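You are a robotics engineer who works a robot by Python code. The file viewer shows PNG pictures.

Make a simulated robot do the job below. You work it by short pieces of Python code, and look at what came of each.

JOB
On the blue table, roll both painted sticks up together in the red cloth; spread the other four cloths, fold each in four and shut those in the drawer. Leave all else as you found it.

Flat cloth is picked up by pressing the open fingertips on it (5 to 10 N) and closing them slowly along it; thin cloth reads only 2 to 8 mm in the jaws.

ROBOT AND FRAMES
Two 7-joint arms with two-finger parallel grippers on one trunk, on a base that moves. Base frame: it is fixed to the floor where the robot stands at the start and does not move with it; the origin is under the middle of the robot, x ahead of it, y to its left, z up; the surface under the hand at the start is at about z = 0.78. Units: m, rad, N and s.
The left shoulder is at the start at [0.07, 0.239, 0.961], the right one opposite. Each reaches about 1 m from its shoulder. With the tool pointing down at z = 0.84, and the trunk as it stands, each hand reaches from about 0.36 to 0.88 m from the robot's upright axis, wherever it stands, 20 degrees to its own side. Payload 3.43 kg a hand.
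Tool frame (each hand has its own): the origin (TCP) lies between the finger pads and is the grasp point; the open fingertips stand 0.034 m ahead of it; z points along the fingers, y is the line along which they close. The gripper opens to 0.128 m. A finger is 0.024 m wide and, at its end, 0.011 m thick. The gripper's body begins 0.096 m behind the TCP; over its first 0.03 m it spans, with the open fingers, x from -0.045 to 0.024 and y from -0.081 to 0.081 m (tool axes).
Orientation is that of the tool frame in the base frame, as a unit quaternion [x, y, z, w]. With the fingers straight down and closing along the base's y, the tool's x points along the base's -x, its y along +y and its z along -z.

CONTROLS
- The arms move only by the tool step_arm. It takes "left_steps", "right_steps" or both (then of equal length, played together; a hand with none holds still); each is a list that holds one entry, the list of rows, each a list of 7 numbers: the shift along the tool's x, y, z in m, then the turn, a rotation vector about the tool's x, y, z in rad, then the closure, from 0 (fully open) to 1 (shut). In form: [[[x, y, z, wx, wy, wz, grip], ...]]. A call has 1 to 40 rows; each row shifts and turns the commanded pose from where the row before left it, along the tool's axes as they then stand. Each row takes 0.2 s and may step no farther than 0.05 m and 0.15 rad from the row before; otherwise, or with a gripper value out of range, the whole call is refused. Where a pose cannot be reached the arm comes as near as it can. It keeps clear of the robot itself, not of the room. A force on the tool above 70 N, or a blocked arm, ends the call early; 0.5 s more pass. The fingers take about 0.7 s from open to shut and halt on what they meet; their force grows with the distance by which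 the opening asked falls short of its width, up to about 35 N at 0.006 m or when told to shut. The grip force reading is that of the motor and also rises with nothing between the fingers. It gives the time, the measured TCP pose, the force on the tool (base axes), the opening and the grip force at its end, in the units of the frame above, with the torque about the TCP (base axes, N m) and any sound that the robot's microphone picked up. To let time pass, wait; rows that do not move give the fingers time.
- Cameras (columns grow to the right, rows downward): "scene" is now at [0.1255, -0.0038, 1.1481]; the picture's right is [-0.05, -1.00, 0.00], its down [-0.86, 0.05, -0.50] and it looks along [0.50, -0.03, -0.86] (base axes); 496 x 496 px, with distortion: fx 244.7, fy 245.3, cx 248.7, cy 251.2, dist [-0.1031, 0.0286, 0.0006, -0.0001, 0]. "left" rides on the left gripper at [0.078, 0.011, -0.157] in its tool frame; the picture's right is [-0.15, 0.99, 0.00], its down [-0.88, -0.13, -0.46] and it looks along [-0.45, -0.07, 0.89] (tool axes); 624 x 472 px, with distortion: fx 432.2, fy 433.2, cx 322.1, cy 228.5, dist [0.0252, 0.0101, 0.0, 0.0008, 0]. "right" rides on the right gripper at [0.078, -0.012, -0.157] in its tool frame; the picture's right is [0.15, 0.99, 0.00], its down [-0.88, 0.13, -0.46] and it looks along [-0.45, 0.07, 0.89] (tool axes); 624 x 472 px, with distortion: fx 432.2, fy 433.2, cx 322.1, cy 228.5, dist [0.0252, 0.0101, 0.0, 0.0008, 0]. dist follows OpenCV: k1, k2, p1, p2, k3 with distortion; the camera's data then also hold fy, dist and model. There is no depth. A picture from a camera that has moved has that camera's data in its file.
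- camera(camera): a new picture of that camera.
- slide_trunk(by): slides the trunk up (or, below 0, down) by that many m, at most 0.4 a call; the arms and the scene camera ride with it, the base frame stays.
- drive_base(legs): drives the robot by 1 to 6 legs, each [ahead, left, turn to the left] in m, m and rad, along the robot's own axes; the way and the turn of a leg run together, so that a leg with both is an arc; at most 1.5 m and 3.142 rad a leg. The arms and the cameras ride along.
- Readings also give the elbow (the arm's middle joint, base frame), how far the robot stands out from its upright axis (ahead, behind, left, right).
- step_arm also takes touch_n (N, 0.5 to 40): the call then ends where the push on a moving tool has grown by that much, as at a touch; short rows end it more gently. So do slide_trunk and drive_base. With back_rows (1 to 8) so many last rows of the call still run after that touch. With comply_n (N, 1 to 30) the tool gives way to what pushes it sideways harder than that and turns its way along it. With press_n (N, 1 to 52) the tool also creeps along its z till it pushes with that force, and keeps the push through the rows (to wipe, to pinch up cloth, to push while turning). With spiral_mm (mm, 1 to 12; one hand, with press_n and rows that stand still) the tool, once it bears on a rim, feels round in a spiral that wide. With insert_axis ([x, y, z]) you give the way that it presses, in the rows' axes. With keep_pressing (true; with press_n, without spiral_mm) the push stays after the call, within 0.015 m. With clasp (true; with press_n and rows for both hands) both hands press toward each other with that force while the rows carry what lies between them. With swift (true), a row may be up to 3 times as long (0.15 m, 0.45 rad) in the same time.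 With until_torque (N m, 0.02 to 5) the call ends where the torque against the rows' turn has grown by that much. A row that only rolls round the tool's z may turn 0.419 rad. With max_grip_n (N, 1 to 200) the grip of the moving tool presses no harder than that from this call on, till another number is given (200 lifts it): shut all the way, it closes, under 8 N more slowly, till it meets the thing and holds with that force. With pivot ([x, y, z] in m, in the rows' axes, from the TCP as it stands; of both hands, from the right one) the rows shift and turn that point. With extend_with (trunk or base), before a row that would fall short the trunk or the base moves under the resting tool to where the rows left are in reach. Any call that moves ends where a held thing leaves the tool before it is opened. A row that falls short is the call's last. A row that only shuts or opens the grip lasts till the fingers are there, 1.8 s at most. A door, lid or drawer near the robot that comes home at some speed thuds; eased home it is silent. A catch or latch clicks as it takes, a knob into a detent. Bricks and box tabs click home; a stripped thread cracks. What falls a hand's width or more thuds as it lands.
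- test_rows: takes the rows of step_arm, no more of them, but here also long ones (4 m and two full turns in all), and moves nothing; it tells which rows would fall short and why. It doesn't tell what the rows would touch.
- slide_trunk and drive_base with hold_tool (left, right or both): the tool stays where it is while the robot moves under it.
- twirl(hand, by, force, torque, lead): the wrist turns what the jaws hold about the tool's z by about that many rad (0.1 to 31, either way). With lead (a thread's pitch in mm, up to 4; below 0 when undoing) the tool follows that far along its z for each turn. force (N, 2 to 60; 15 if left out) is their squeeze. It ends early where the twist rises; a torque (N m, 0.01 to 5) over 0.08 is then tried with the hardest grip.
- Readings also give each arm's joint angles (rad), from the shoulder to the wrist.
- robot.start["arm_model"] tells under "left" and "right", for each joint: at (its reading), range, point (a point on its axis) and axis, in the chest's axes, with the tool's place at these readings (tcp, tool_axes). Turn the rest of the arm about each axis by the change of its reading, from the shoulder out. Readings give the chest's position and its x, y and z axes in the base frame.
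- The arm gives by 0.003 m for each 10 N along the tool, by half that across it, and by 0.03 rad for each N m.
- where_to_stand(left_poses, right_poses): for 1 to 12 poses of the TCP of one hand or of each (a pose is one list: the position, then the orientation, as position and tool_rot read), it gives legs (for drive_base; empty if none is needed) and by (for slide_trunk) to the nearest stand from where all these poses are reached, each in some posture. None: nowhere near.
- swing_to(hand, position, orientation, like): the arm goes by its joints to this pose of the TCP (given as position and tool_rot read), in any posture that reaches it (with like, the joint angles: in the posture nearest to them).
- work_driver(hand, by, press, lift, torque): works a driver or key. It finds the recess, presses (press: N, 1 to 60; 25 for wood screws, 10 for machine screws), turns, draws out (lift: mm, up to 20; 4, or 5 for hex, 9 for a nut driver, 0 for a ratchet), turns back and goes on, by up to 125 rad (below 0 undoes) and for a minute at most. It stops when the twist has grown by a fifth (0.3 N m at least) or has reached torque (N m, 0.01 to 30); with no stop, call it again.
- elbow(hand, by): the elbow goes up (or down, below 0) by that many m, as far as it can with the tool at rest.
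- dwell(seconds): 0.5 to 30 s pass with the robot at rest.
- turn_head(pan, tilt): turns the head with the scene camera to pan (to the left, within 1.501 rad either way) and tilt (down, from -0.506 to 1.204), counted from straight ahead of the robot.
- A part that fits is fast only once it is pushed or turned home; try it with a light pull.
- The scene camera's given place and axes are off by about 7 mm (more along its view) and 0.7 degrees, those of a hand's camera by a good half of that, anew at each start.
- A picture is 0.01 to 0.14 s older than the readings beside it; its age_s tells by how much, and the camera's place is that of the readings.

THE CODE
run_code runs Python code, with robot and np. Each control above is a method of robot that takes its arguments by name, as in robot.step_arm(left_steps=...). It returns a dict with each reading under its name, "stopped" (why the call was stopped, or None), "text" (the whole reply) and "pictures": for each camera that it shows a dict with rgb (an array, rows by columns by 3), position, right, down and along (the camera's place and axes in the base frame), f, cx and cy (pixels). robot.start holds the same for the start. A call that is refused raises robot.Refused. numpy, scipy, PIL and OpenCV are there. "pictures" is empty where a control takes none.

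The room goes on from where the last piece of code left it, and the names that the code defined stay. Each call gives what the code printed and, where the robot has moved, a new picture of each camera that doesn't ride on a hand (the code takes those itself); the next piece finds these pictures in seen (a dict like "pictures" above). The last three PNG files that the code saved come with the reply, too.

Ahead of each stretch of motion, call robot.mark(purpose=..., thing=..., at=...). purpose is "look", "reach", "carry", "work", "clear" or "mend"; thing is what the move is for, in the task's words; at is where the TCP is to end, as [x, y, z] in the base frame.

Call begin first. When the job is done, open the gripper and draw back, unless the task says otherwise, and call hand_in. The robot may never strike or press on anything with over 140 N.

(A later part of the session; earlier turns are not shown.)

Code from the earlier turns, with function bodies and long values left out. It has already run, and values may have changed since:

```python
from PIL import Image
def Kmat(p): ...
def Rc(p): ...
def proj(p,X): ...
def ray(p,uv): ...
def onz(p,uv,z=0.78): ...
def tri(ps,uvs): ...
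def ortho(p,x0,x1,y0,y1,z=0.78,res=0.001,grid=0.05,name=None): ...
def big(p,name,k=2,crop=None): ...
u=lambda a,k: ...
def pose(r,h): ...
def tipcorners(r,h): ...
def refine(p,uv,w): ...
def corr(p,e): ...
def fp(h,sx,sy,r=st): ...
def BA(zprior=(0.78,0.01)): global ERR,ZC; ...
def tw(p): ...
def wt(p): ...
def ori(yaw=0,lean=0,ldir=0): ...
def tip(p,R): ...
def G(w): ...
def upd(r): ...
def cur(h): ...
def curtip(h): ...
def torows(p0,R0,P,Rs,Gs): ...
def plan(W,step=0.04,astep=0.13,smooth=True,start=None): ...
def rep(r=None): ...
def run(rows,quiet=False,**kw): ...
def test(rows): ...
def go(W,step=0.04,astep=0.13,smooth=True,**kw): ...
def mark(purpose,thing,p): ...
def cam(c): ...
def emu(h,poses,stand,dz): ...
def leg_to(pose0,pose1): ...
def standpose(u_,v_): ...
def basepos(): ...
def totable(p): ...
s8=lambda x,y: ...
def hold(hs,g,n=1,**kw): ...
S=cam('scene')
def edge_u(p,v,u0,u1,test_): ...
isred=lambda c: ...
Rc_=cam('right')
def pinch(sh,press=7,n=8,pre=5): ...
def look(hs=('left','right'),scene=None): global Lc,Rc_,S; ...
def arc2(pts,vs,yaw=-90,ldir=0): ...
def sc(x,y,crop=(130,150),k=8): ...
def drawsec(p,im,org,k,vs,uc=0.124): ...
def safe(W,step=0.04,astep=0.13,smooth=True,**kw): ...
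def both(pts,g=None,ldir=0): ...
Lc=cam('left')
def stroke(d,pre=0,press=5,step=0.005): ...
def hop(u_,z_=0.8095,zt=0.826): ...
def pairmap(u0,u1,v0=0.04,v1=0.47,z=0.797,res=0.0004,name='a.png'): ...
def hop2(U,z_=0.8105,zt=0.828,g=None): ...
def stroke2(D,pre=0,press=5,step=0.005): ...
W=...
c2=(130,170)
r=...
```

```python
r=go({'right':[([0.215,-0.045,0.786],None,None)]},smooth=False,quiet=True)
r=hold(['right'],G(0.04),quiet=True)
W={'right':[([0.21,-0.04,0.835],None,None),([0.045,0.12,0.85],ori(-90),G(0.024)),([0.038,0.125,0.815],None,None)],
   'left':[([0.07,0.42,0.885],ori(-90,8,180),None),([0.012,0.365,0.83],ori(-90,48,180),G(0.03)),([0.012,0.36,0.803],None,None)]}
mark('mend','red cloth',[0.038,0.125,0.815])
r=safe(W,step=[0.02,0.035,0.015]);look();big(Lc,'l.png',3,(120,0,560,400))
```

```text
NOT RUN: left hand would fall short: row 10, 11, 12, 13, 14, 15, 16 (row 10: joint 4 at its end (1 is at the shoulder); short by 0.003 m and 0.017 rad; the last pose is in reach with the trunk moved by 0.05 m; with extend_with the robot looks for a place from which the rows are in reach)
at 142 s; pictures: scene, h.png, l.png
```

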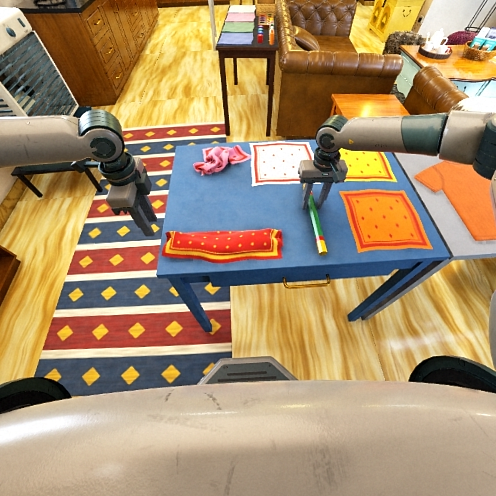

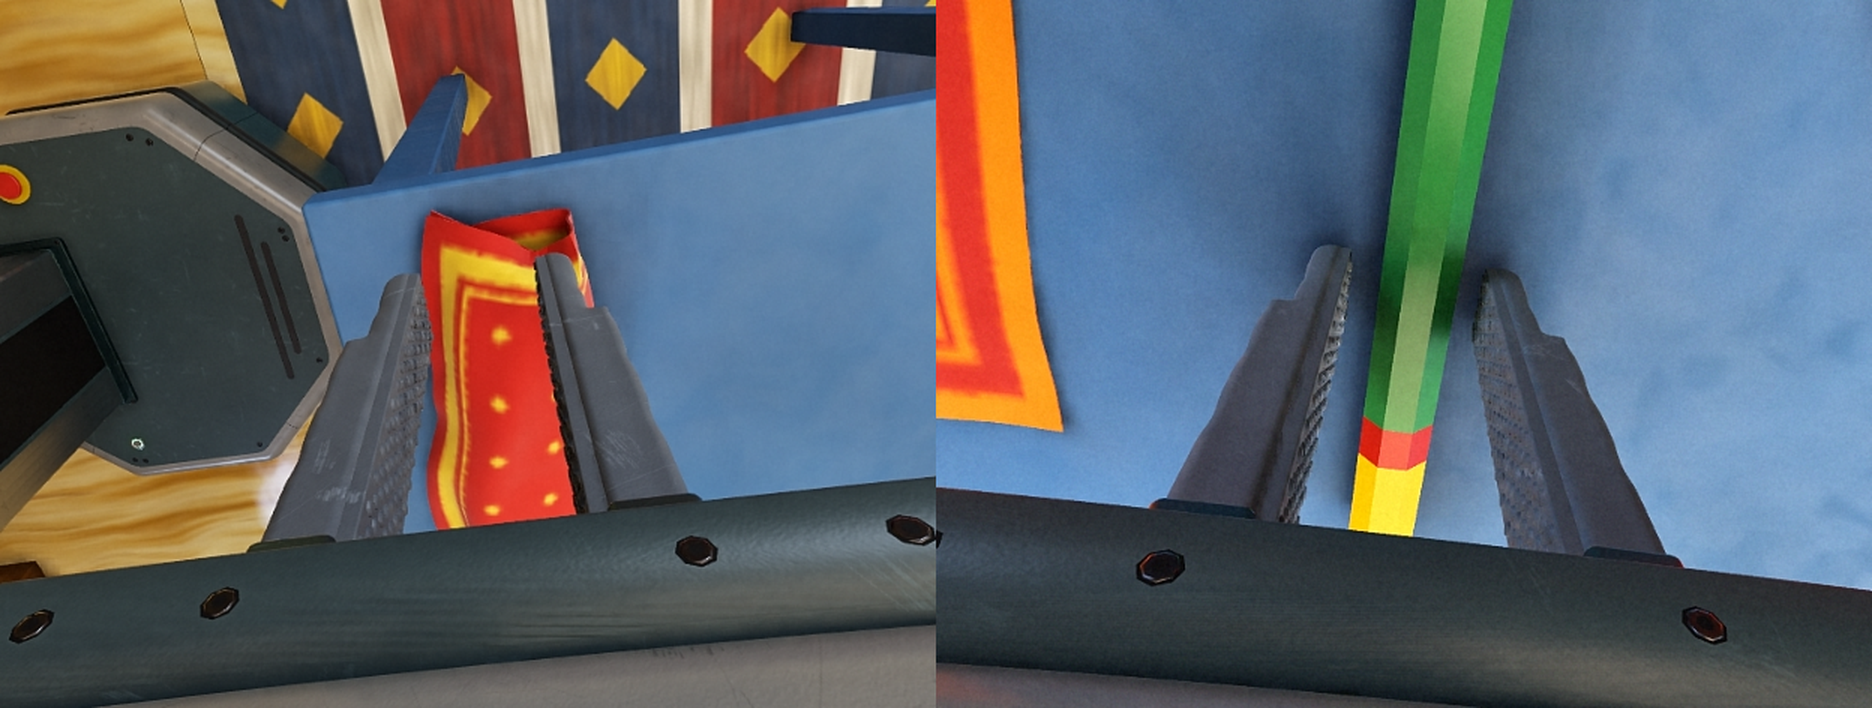

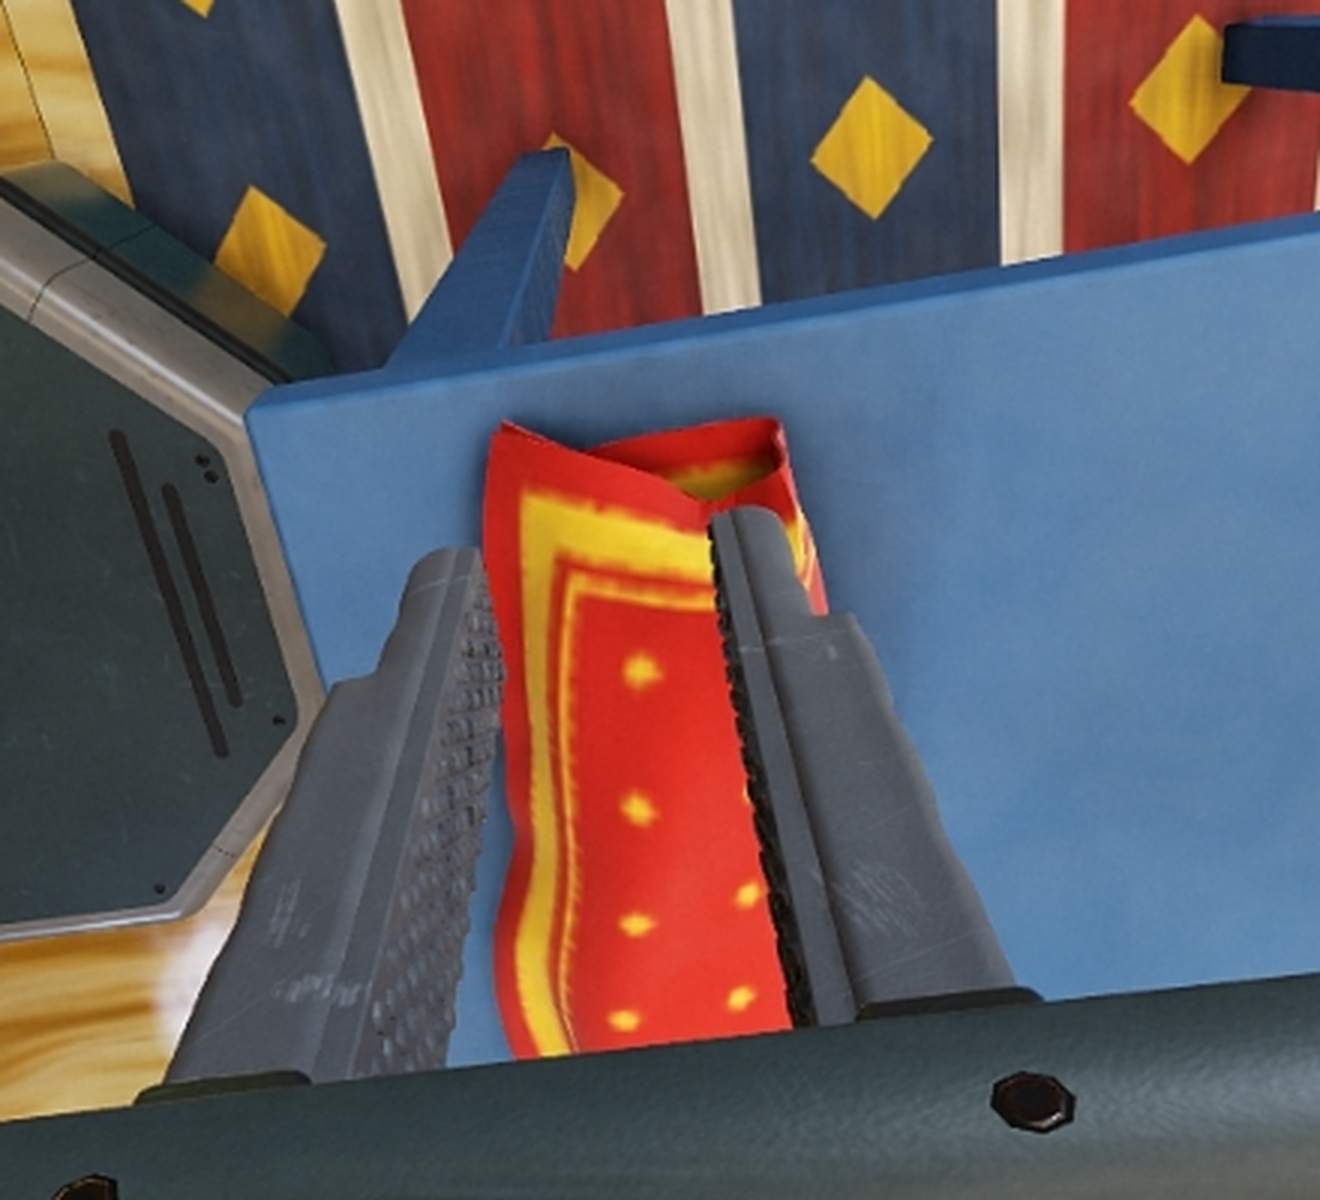

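```python
W={'right':[([0.21,-0.04,0.835],None,None),([0.045,0.09,0.85],ori(-90),G(0.024)),([0.038,0.095,0.815],None,None)],
   'left':[([0.07,0.41,0.885],ori(-90,8,180),None),([0.022,0.33,0.83],ori(-90,36,180),G(0.03)),([0.018,0.32,0.803],None,None)]}
mark('mend','red cloth',[0.038,0.095,0.815])
r=safe(W,step=[0.02,0.035,0.015]);look();big(Lc,'l.png',3,(120,0,560,400))
```

```text
l tip [0.0184 0.3202 0.8022] z [ 0.59  0.   -0.81] y [0.81 0.   0.59] F [0.3 0.3 1.3] open 0.0299 gf 0.1
r tip [0.038  0.0954 0.8155] z [-0. -0. -1.] y [ 1.  0. -0.] F [ 0.8 -0.4  0.7] open 0.0253 gf 0.1
t=146.3
at 146 s; pictures: scene, h.png, l.png
```

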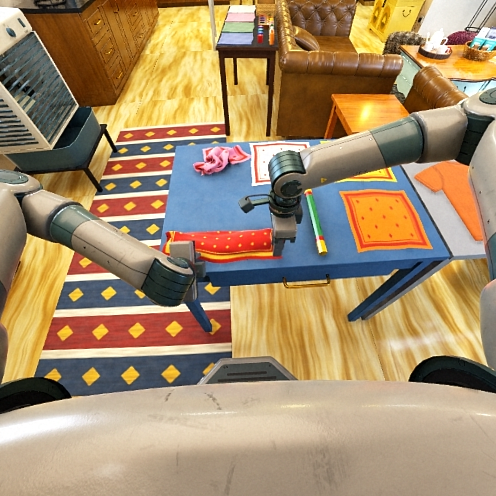

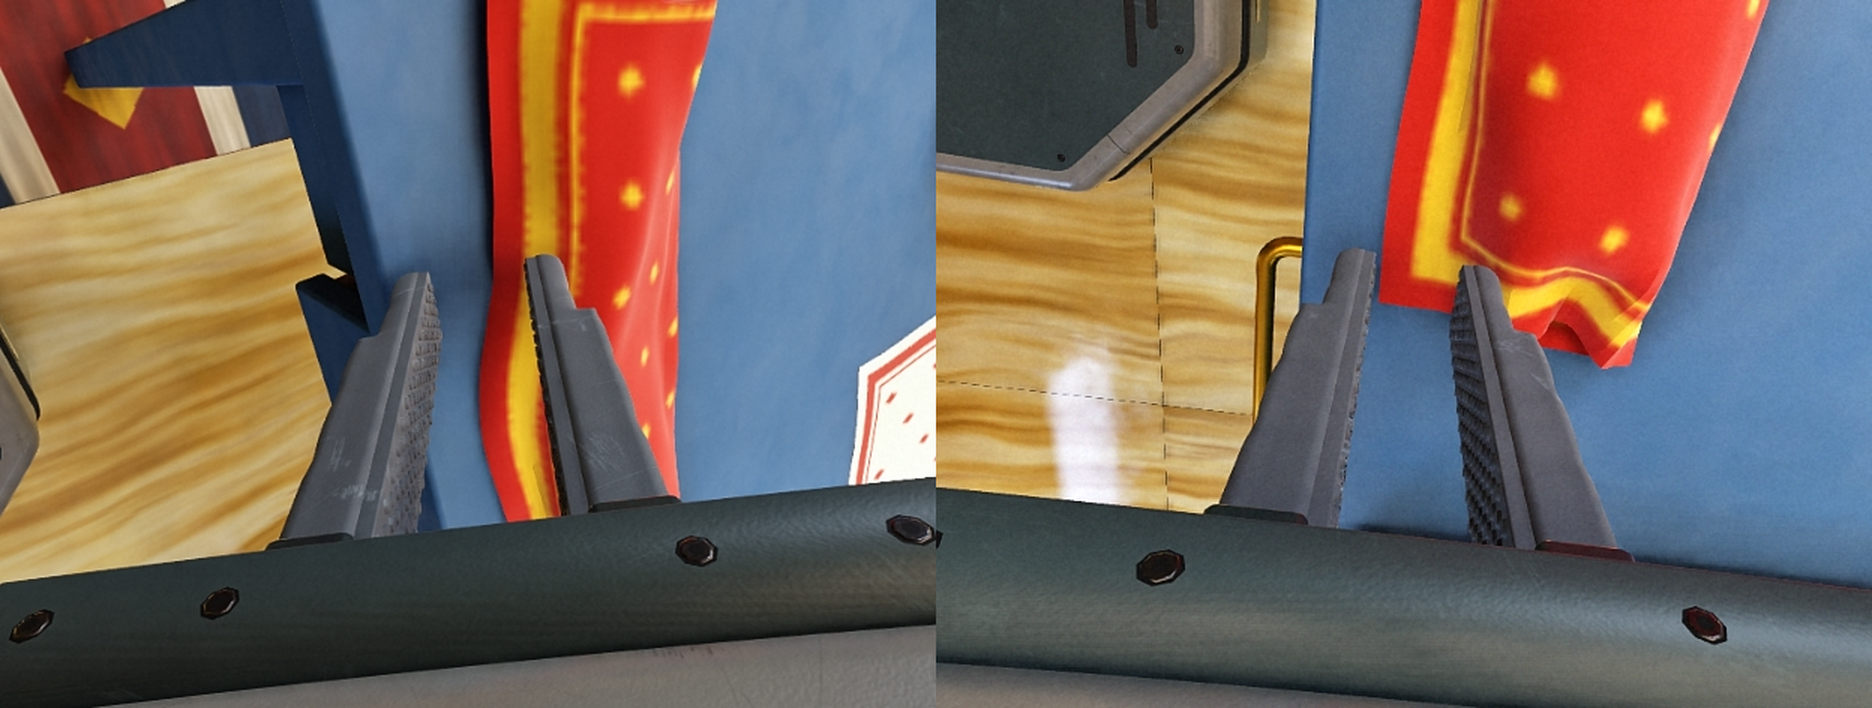

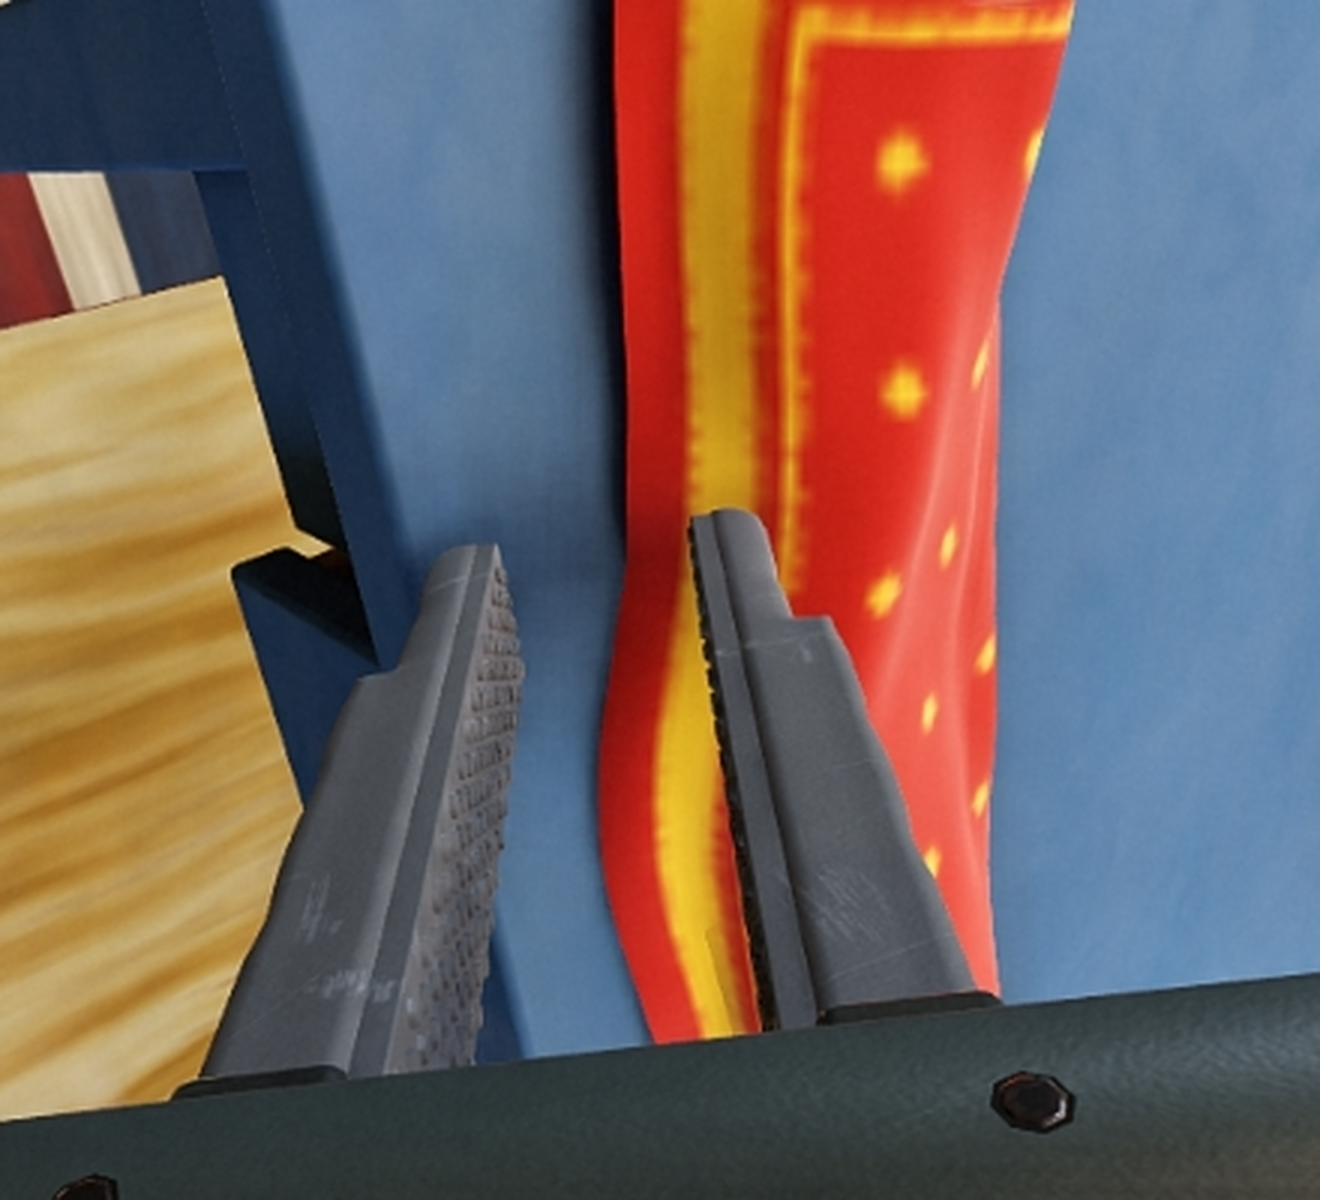

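```python
mark('mend','red cloth',[0.05,0.095,0.82])
r=safe({'right':[([0.038,0.095,0.784],None,None)]},step=0.011)
r=pinch({'right':[0.006,0,0]},pre=4,n=6)
r=safe({'right':[([0.045,0.097,0.825],None,None)]},step=0.011);look(scene=(130,170,330,290,8))
```

```text
l tip [0.0184 0.3204 0.802 ] z [ 0.59  0.   -0.81] y [0.81 0.   0.59] F [0.  0.4 1.6] open 0.0299 gf 0.0
r tip [0.0378 0.0948 0.7844] z [-0. -0. -1.] y [ 1.  0. -0.] F [-0.  -0.1  1. ] open 0.0253 gf 0.0
t=147.7
  t=150.8 right joints allow a turn about the tool's z of: [3.142, -2.967]
l tip [0.0181 0.3204 0.8025] z [ 0.59  0.   -0.81] y [0.81 0.   0.59] F [ 0.3 -0.   1.5] open 0.0299 gf 0.1
r tip [0.043  0.095  0.7815] z [-0.  0. -1.] y [ 1.  0. -0.] F [-2.3 -0.5  7.7] open 0.0023 gf 27.7
l tip [0.0184 0.3204 0.8024] z [ 0.59  0.   -0.81] y [0.81 0.   0.59] F [-0.   0.6  1.4] open 0.0299 gf 0.2
r tip [0.0456 0.0965 0.8225] z [-0.  0. -1.] y [ 1.  0. -0.] F [ 0.4 -0.  -0.4] open 0.0023 gf 27.7
t=152.5
at 153 s; pictures: scene, h.png, s.png
```

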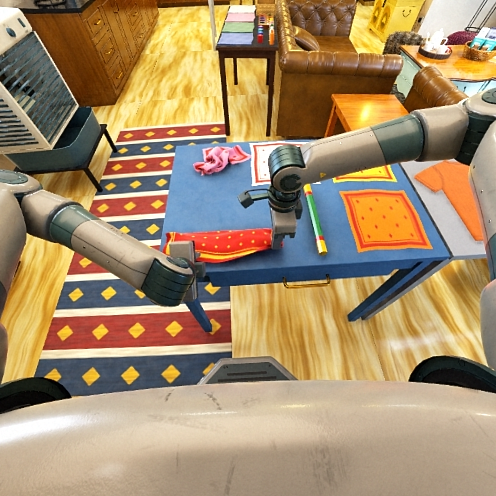

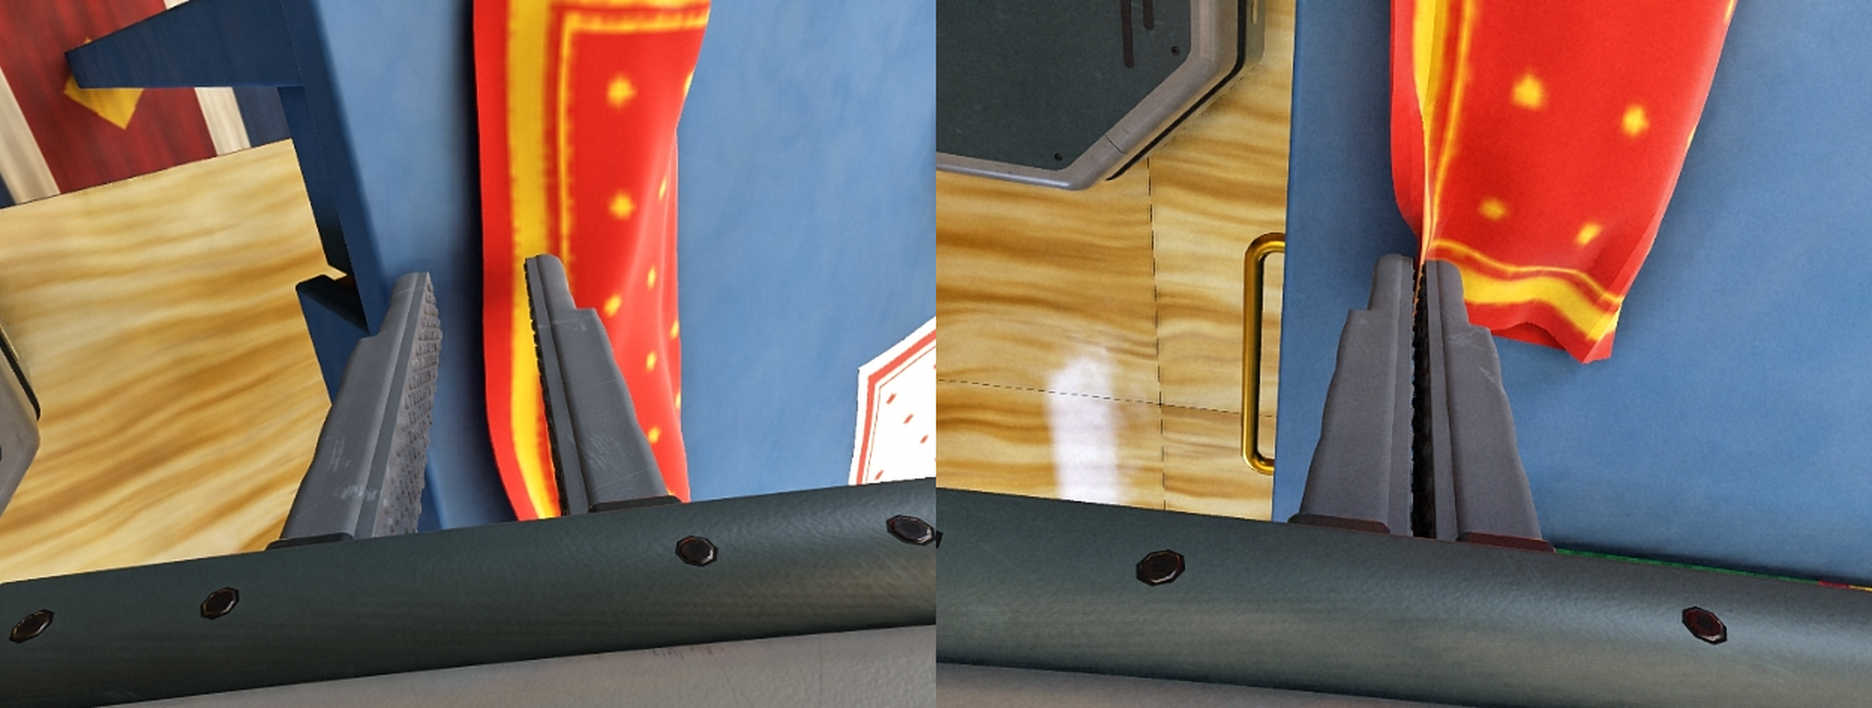

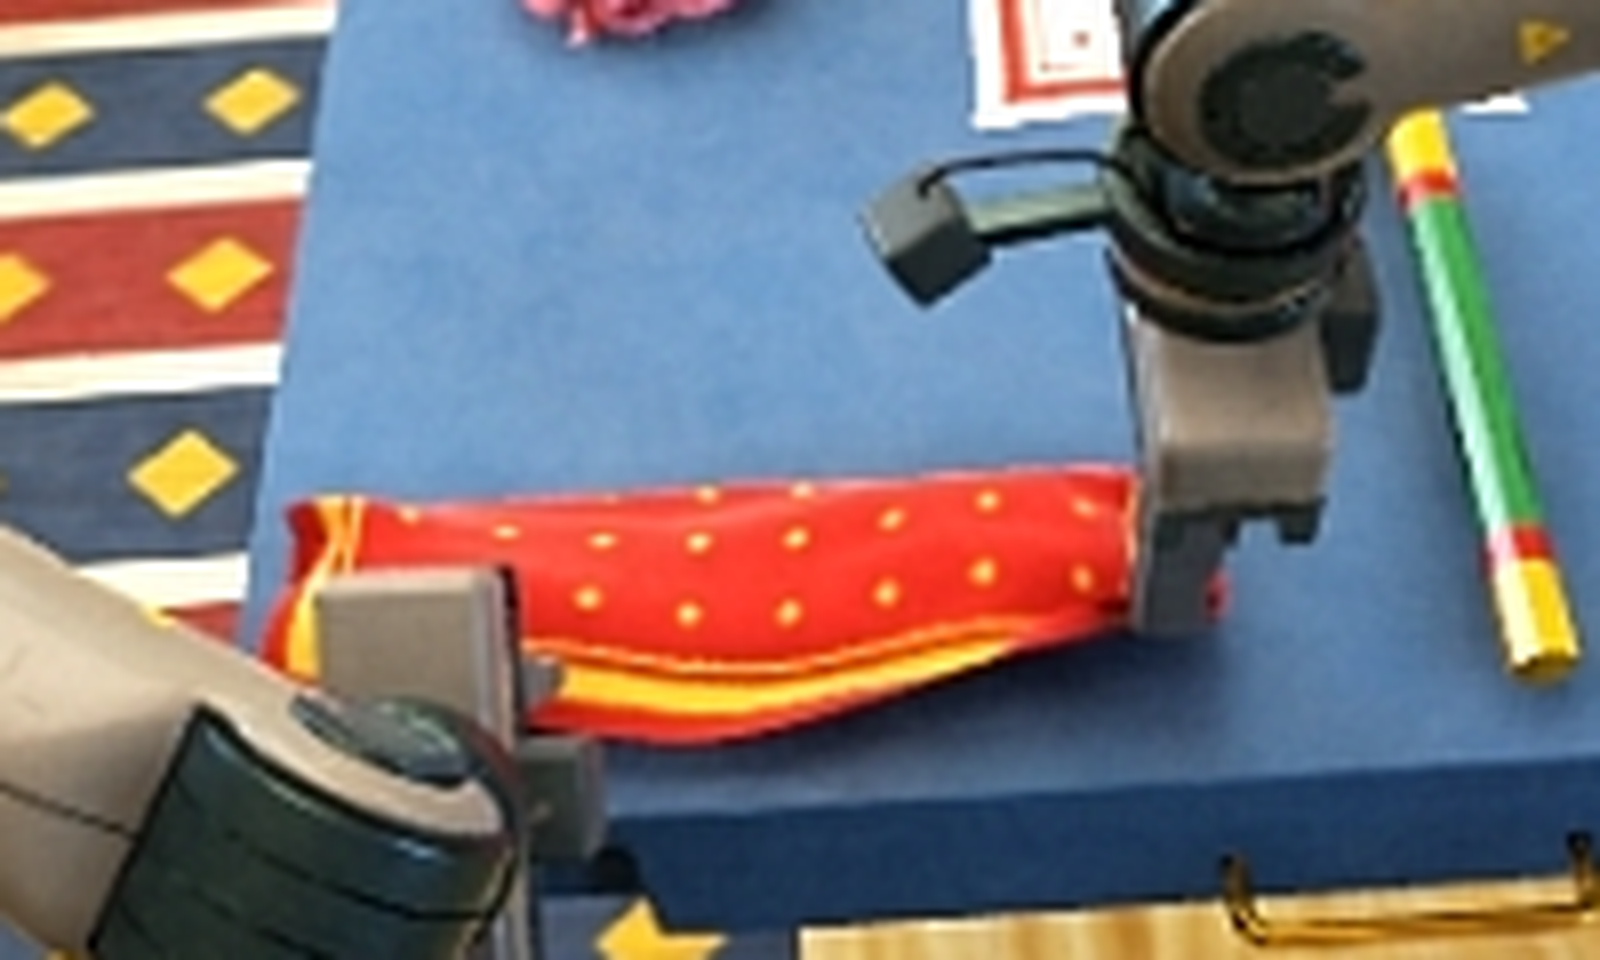

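```python
d=ray(S,sc(590,735,c2))[0];p_,R_=cur('left');n_=R_.apply([0,1,0]);t_=(curtip('left')-S['position'])@n_/(d@n_);print('hem',S['position']+t_*d)
mark('mend','red cloth',[0.042,0.315,0.798])
r=safe({'left':[([0.024,0.317,0.7985],None,None),([0.042,0.315,0.7985],None,None)]},step=0.007)
look();Image.open('h.png').save('a.png')
r=run({'left':[[0,0,0.0001*(-1)**i,0,0,0,G(w)] for i,w in enumerate((0.022,0.014,0.006,0))]+[[0,0,0,0,0,0,1.0]]},quiet=True);rep(r)
r=safe({'left':[([0.05,0.315,0.835],ori(-90,22,180),None),([0.085,0.315,0.862],ori(-90,0,180),None)],'right':[([0.055,0.098,0.843],None,None),([0.087,0.098,0.865],None,None)]},step=0.011,astep=0.1);look(scene=(130,170,330,290,8))
```

```text
hem [0.00900853 0.29853972 0.81532882]
l tip [0.0416 0.3149 0.7984] z [ 0.59  0.   -0.81] y [0.81 0.   0.59] F [0.1 0.3 1.2] open 0.0299 gf 0.0
r tip [0.0458 0.0968 0.8228] z [-0.  0. -1.] y [ 1.  0. -0.] F [ 0.1 -0.2 -0.5] open 0.0023 gf 27.6
t=154.3
l tip [0.0423 0.3148 0.7989] z [ 0.59 -0.   -0.81] y [0.81 0.   0.59] F [0.  0.4 0.8] open 0.0 gf 27.3
r tip [0.0458 0.0968 0.8228] z [-0.  0. -1.] y [ 1.  0. -0.] F [ 0.1 -0.2 -0.3] open 0.0023 gf 27.9
l tip [0.0846 0.3142 0.8618] z [-0.  0. -1.] y [ 1. -0. -0.] F [-0.2  0.1  0. ] open 0.0 gf 26.7
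r tip [0.0868 0.0983 0.8651] z [-0.  0. -1.] y [ 1.  0. -0.] F [ 0.1 -0.3 -0.1] open 0.0023 gf 27.8
t=159.3
at 159 s; pictures: scene, a.png, h.png, s.png
```

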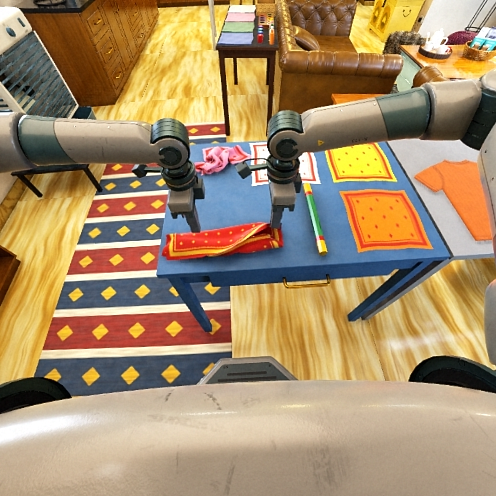

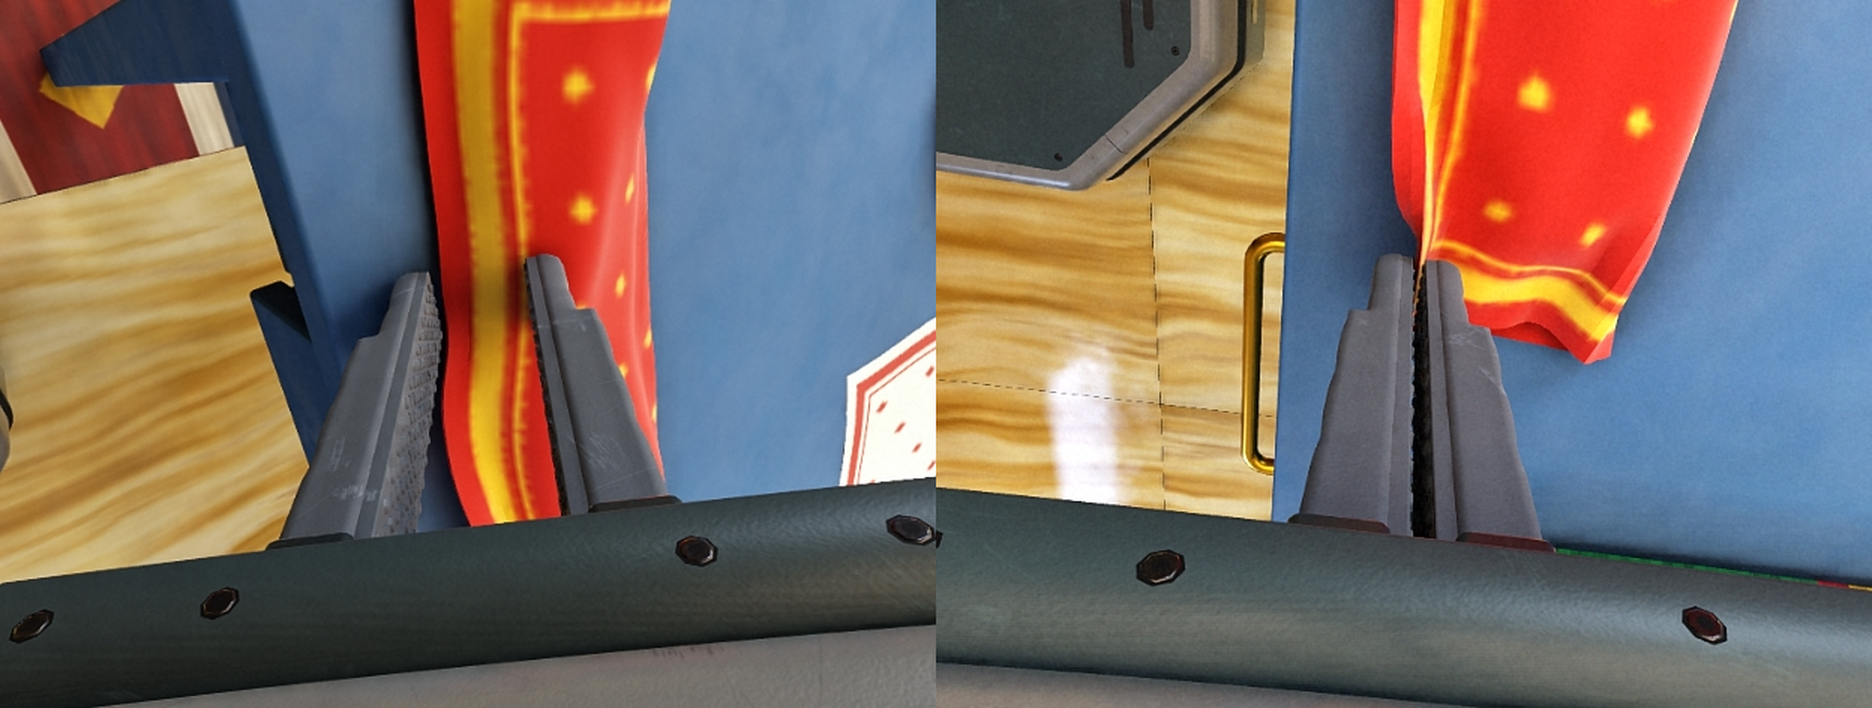

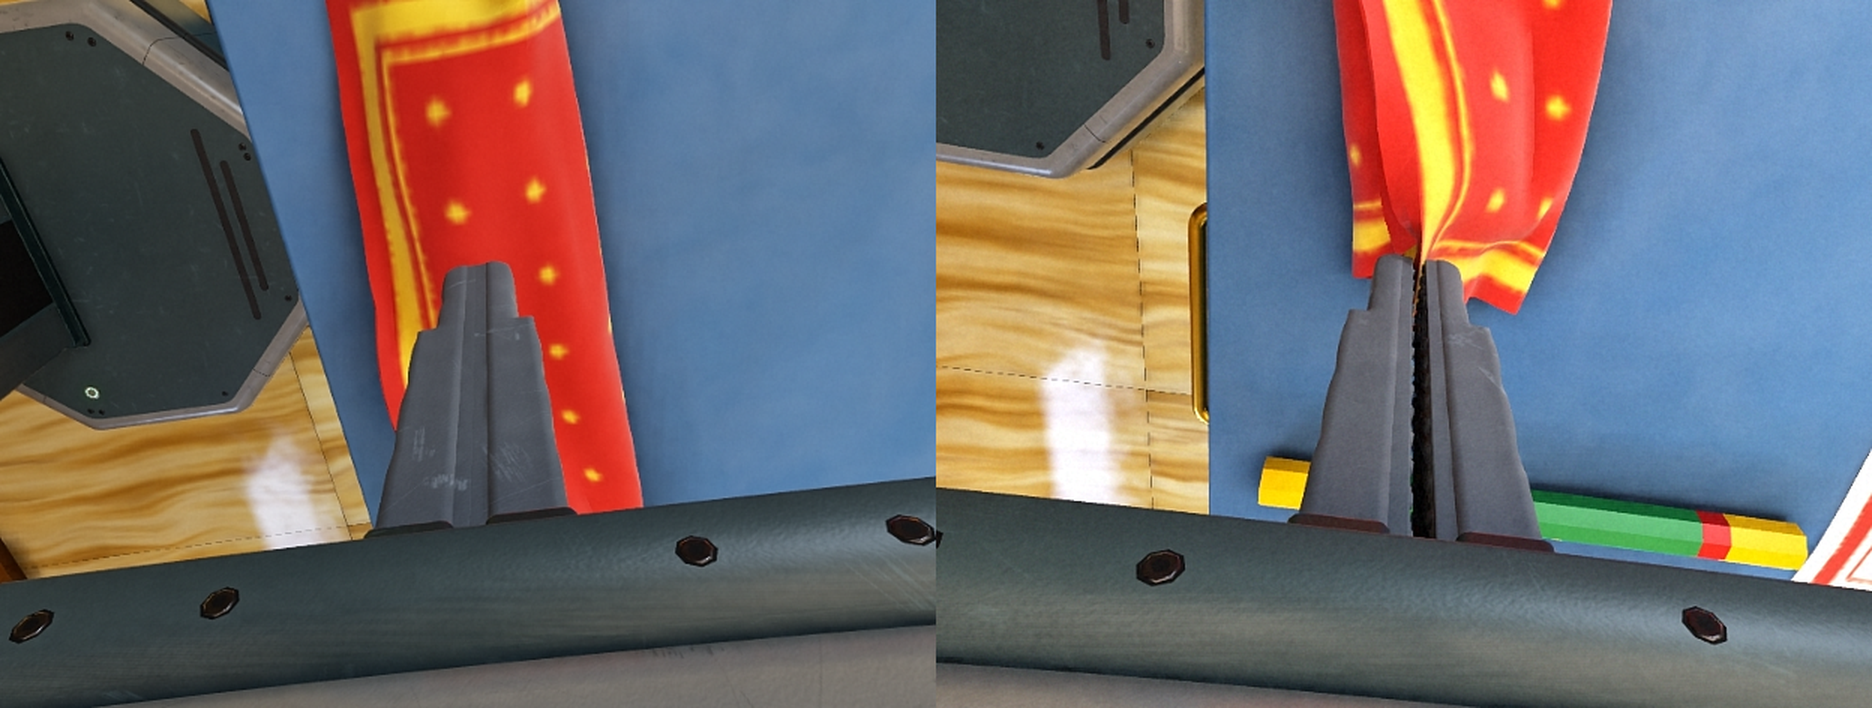

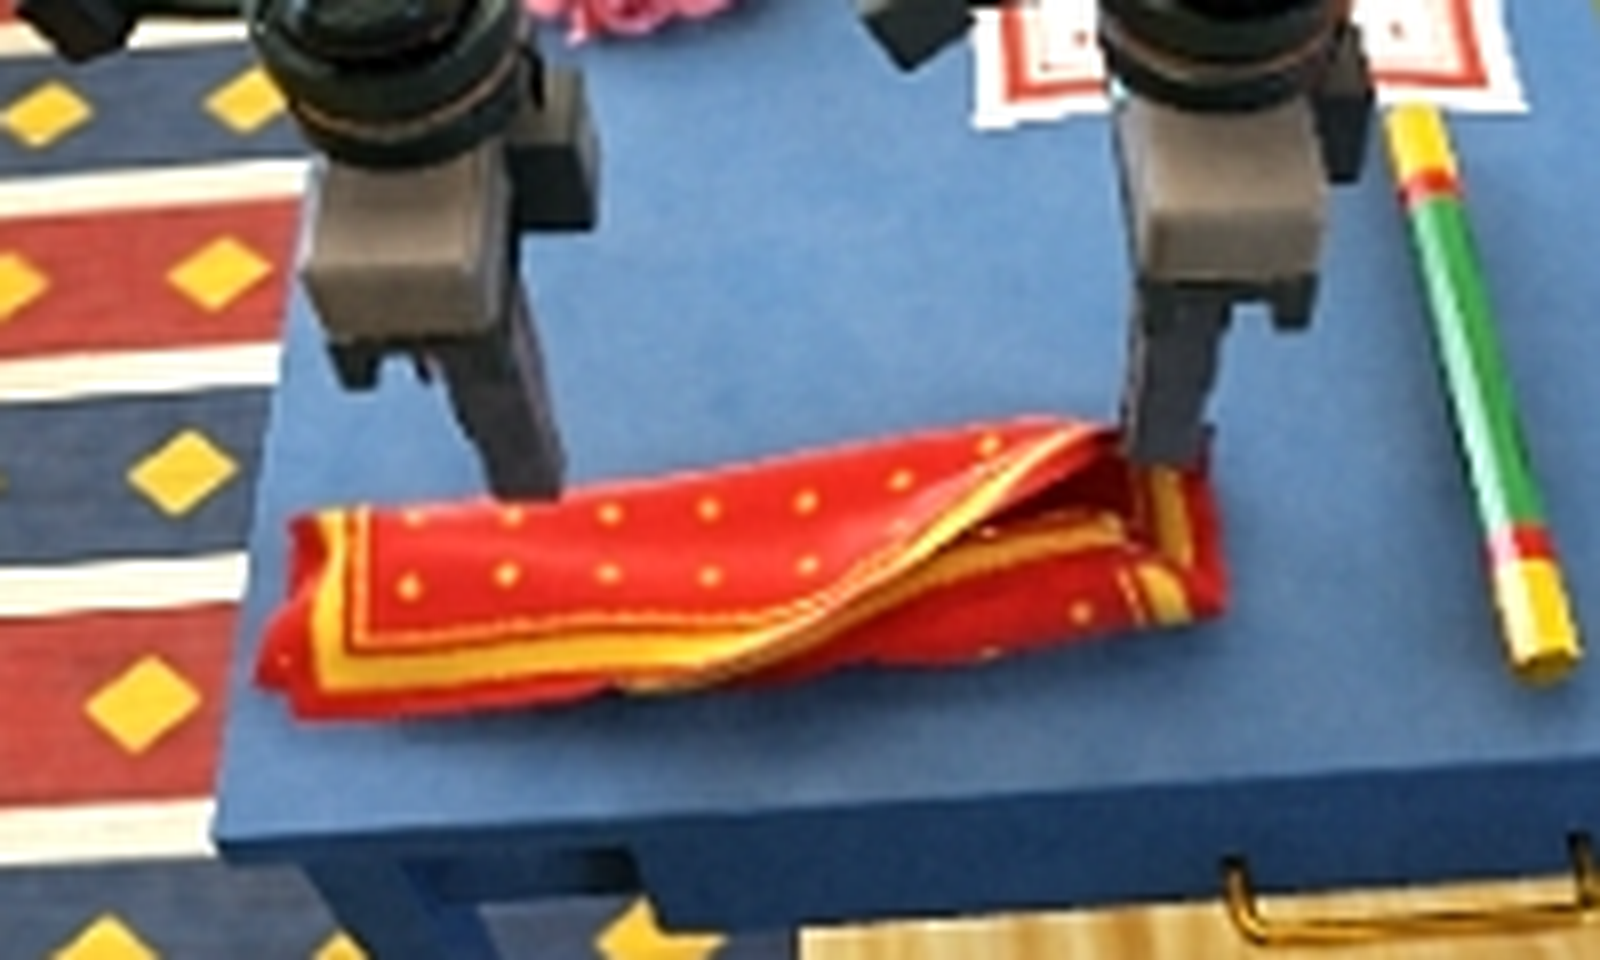

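```python
mark('mend','red cloth',[0.17,0.11,0.875])
r=safe({'left':[([0.08,0.33,0.875],None,G(0.03)),([0.075,0.34,0.88],None,G(0.05))],'right':[([0.125,0.10,0.885],None,None),([0.175,0.105,0.872],None,None)]},step=0.012);look(scene=(130,170,330,290,8))
```

```text
l tip [0.0752 0.3405 0.8794] z [-0.01  0.01 -1.  ] y [ 1.   -0.   -0.01] F [ 0.5 -0.6 -0.2] open 0.0495 gf 0.1
r tip [0.175  0.1048 0.8715] z [-0.  0. -1.] y [ 1.  0. -0.] F [-0.7 -0.4 -0.3] open 0.0023 gf 27.8
t=161.9
at 162 s; pictures: scene, h.png, s.png
```

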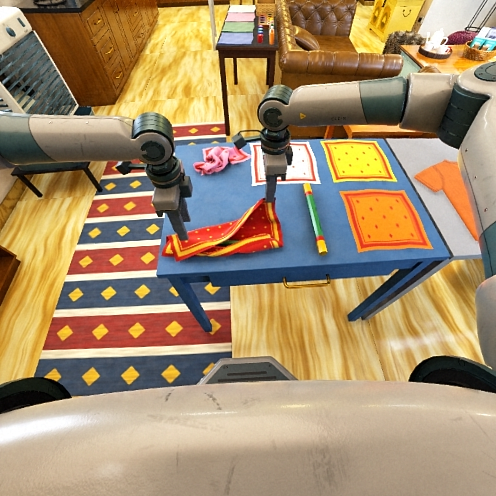

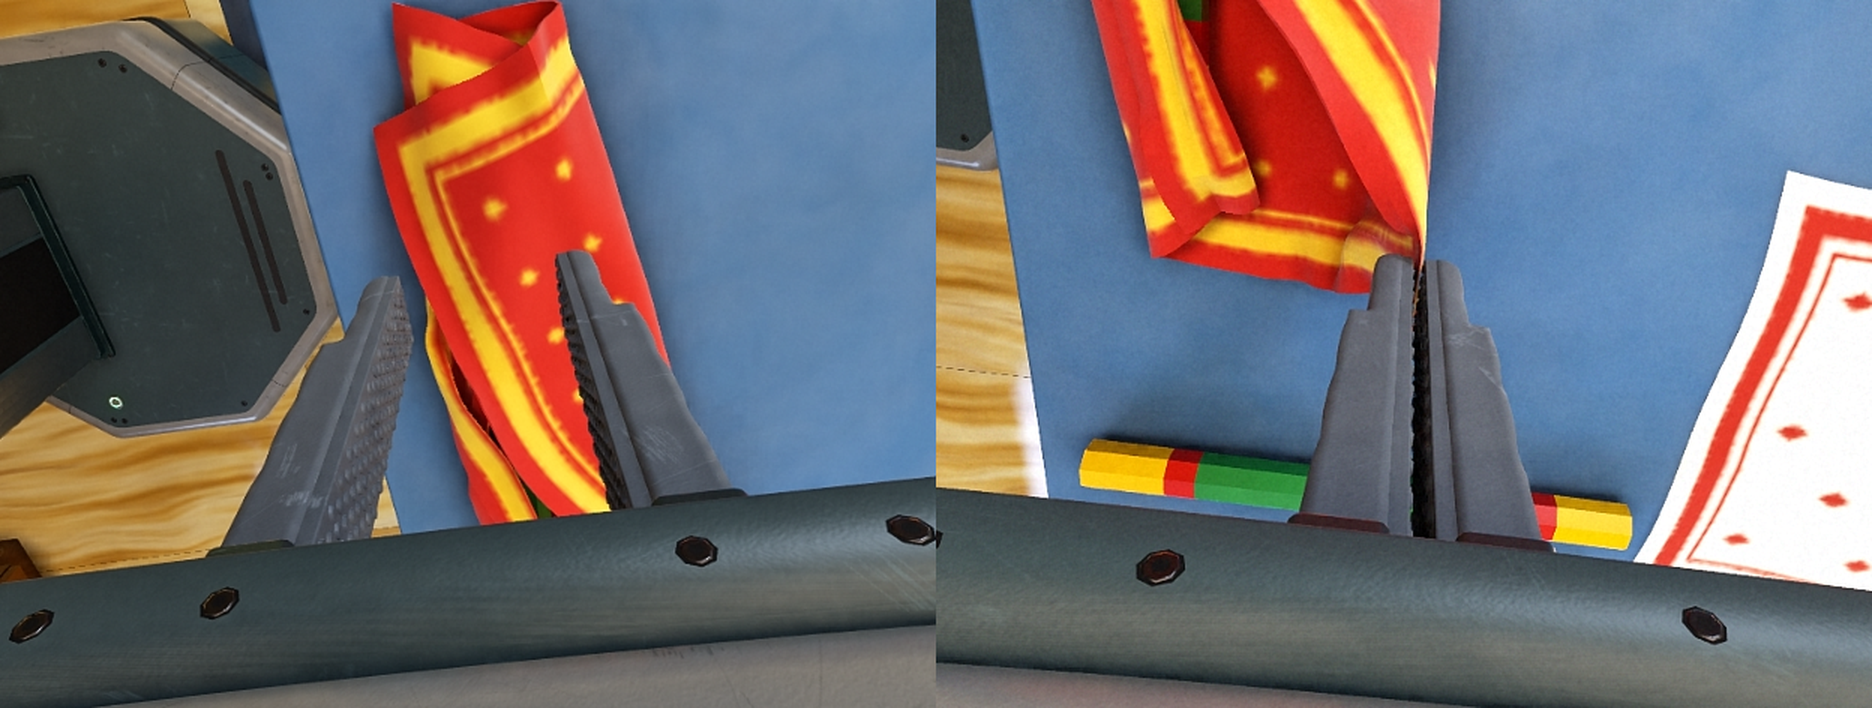

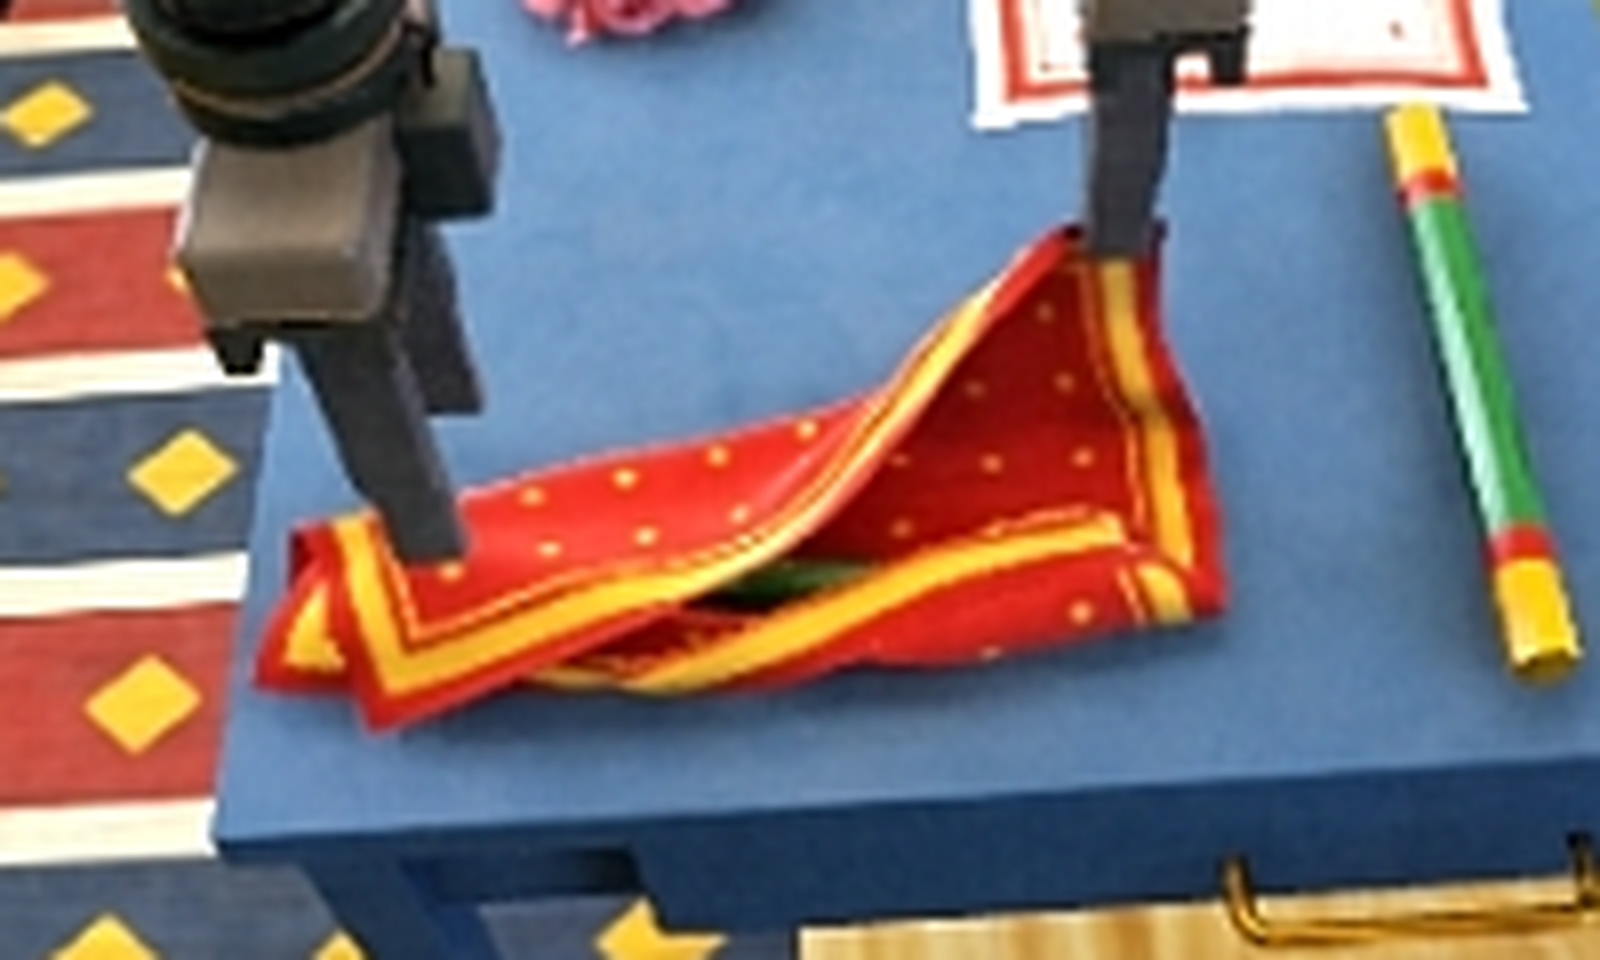

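```python
print('E1 corner',tri([Lc,S],[u((374,128),1.5),sc(372,733,c2)]))
print('E1 yellow',tri([Lc,S],[u((400,148),1.5),sc(387,695,c2)]))
print('E1 inner line',tri([Lc,S],[u((432,173),1.5),sc(413,643,c2)]))
print('dot',tri([Lc,S],[u((493,208),1.5),sc(451,571,c2)]),tri([Lc,S],[u((528,277),1.5),sc(549,549,c2)]))
print('E2 corner',tri([Lc,S],[u((393,2),1.5),sc(254,688,c2)]))
pairmap(0.0,0.16,z=0.79,v0=0.22,res=0.00035)
```

```text
E1 corner (array([0.03388593, 0.3856412 , 0.78004746]), [0.0, 0.0])
E1 yellow (array([0.04444101, 0.37792834, 0.78965941]), [0.0008, 0.0008])
E1 inner line (array([0.05792395, 0.3673176 , 0.80202746]), [0.0001, 0.0001])
dot (array([0.08105456, 0.35241055, 0.81334654]), [0.0003, 0.0003]) (array([0.09190302, 0.31835541, 0.80808617]), [0.0, 0.0])
E2 corner (array([0.05291637, 0.43097409, 0.78422744]), [0.0002, 0.0002])
at 162 s; pictures: a.png
```

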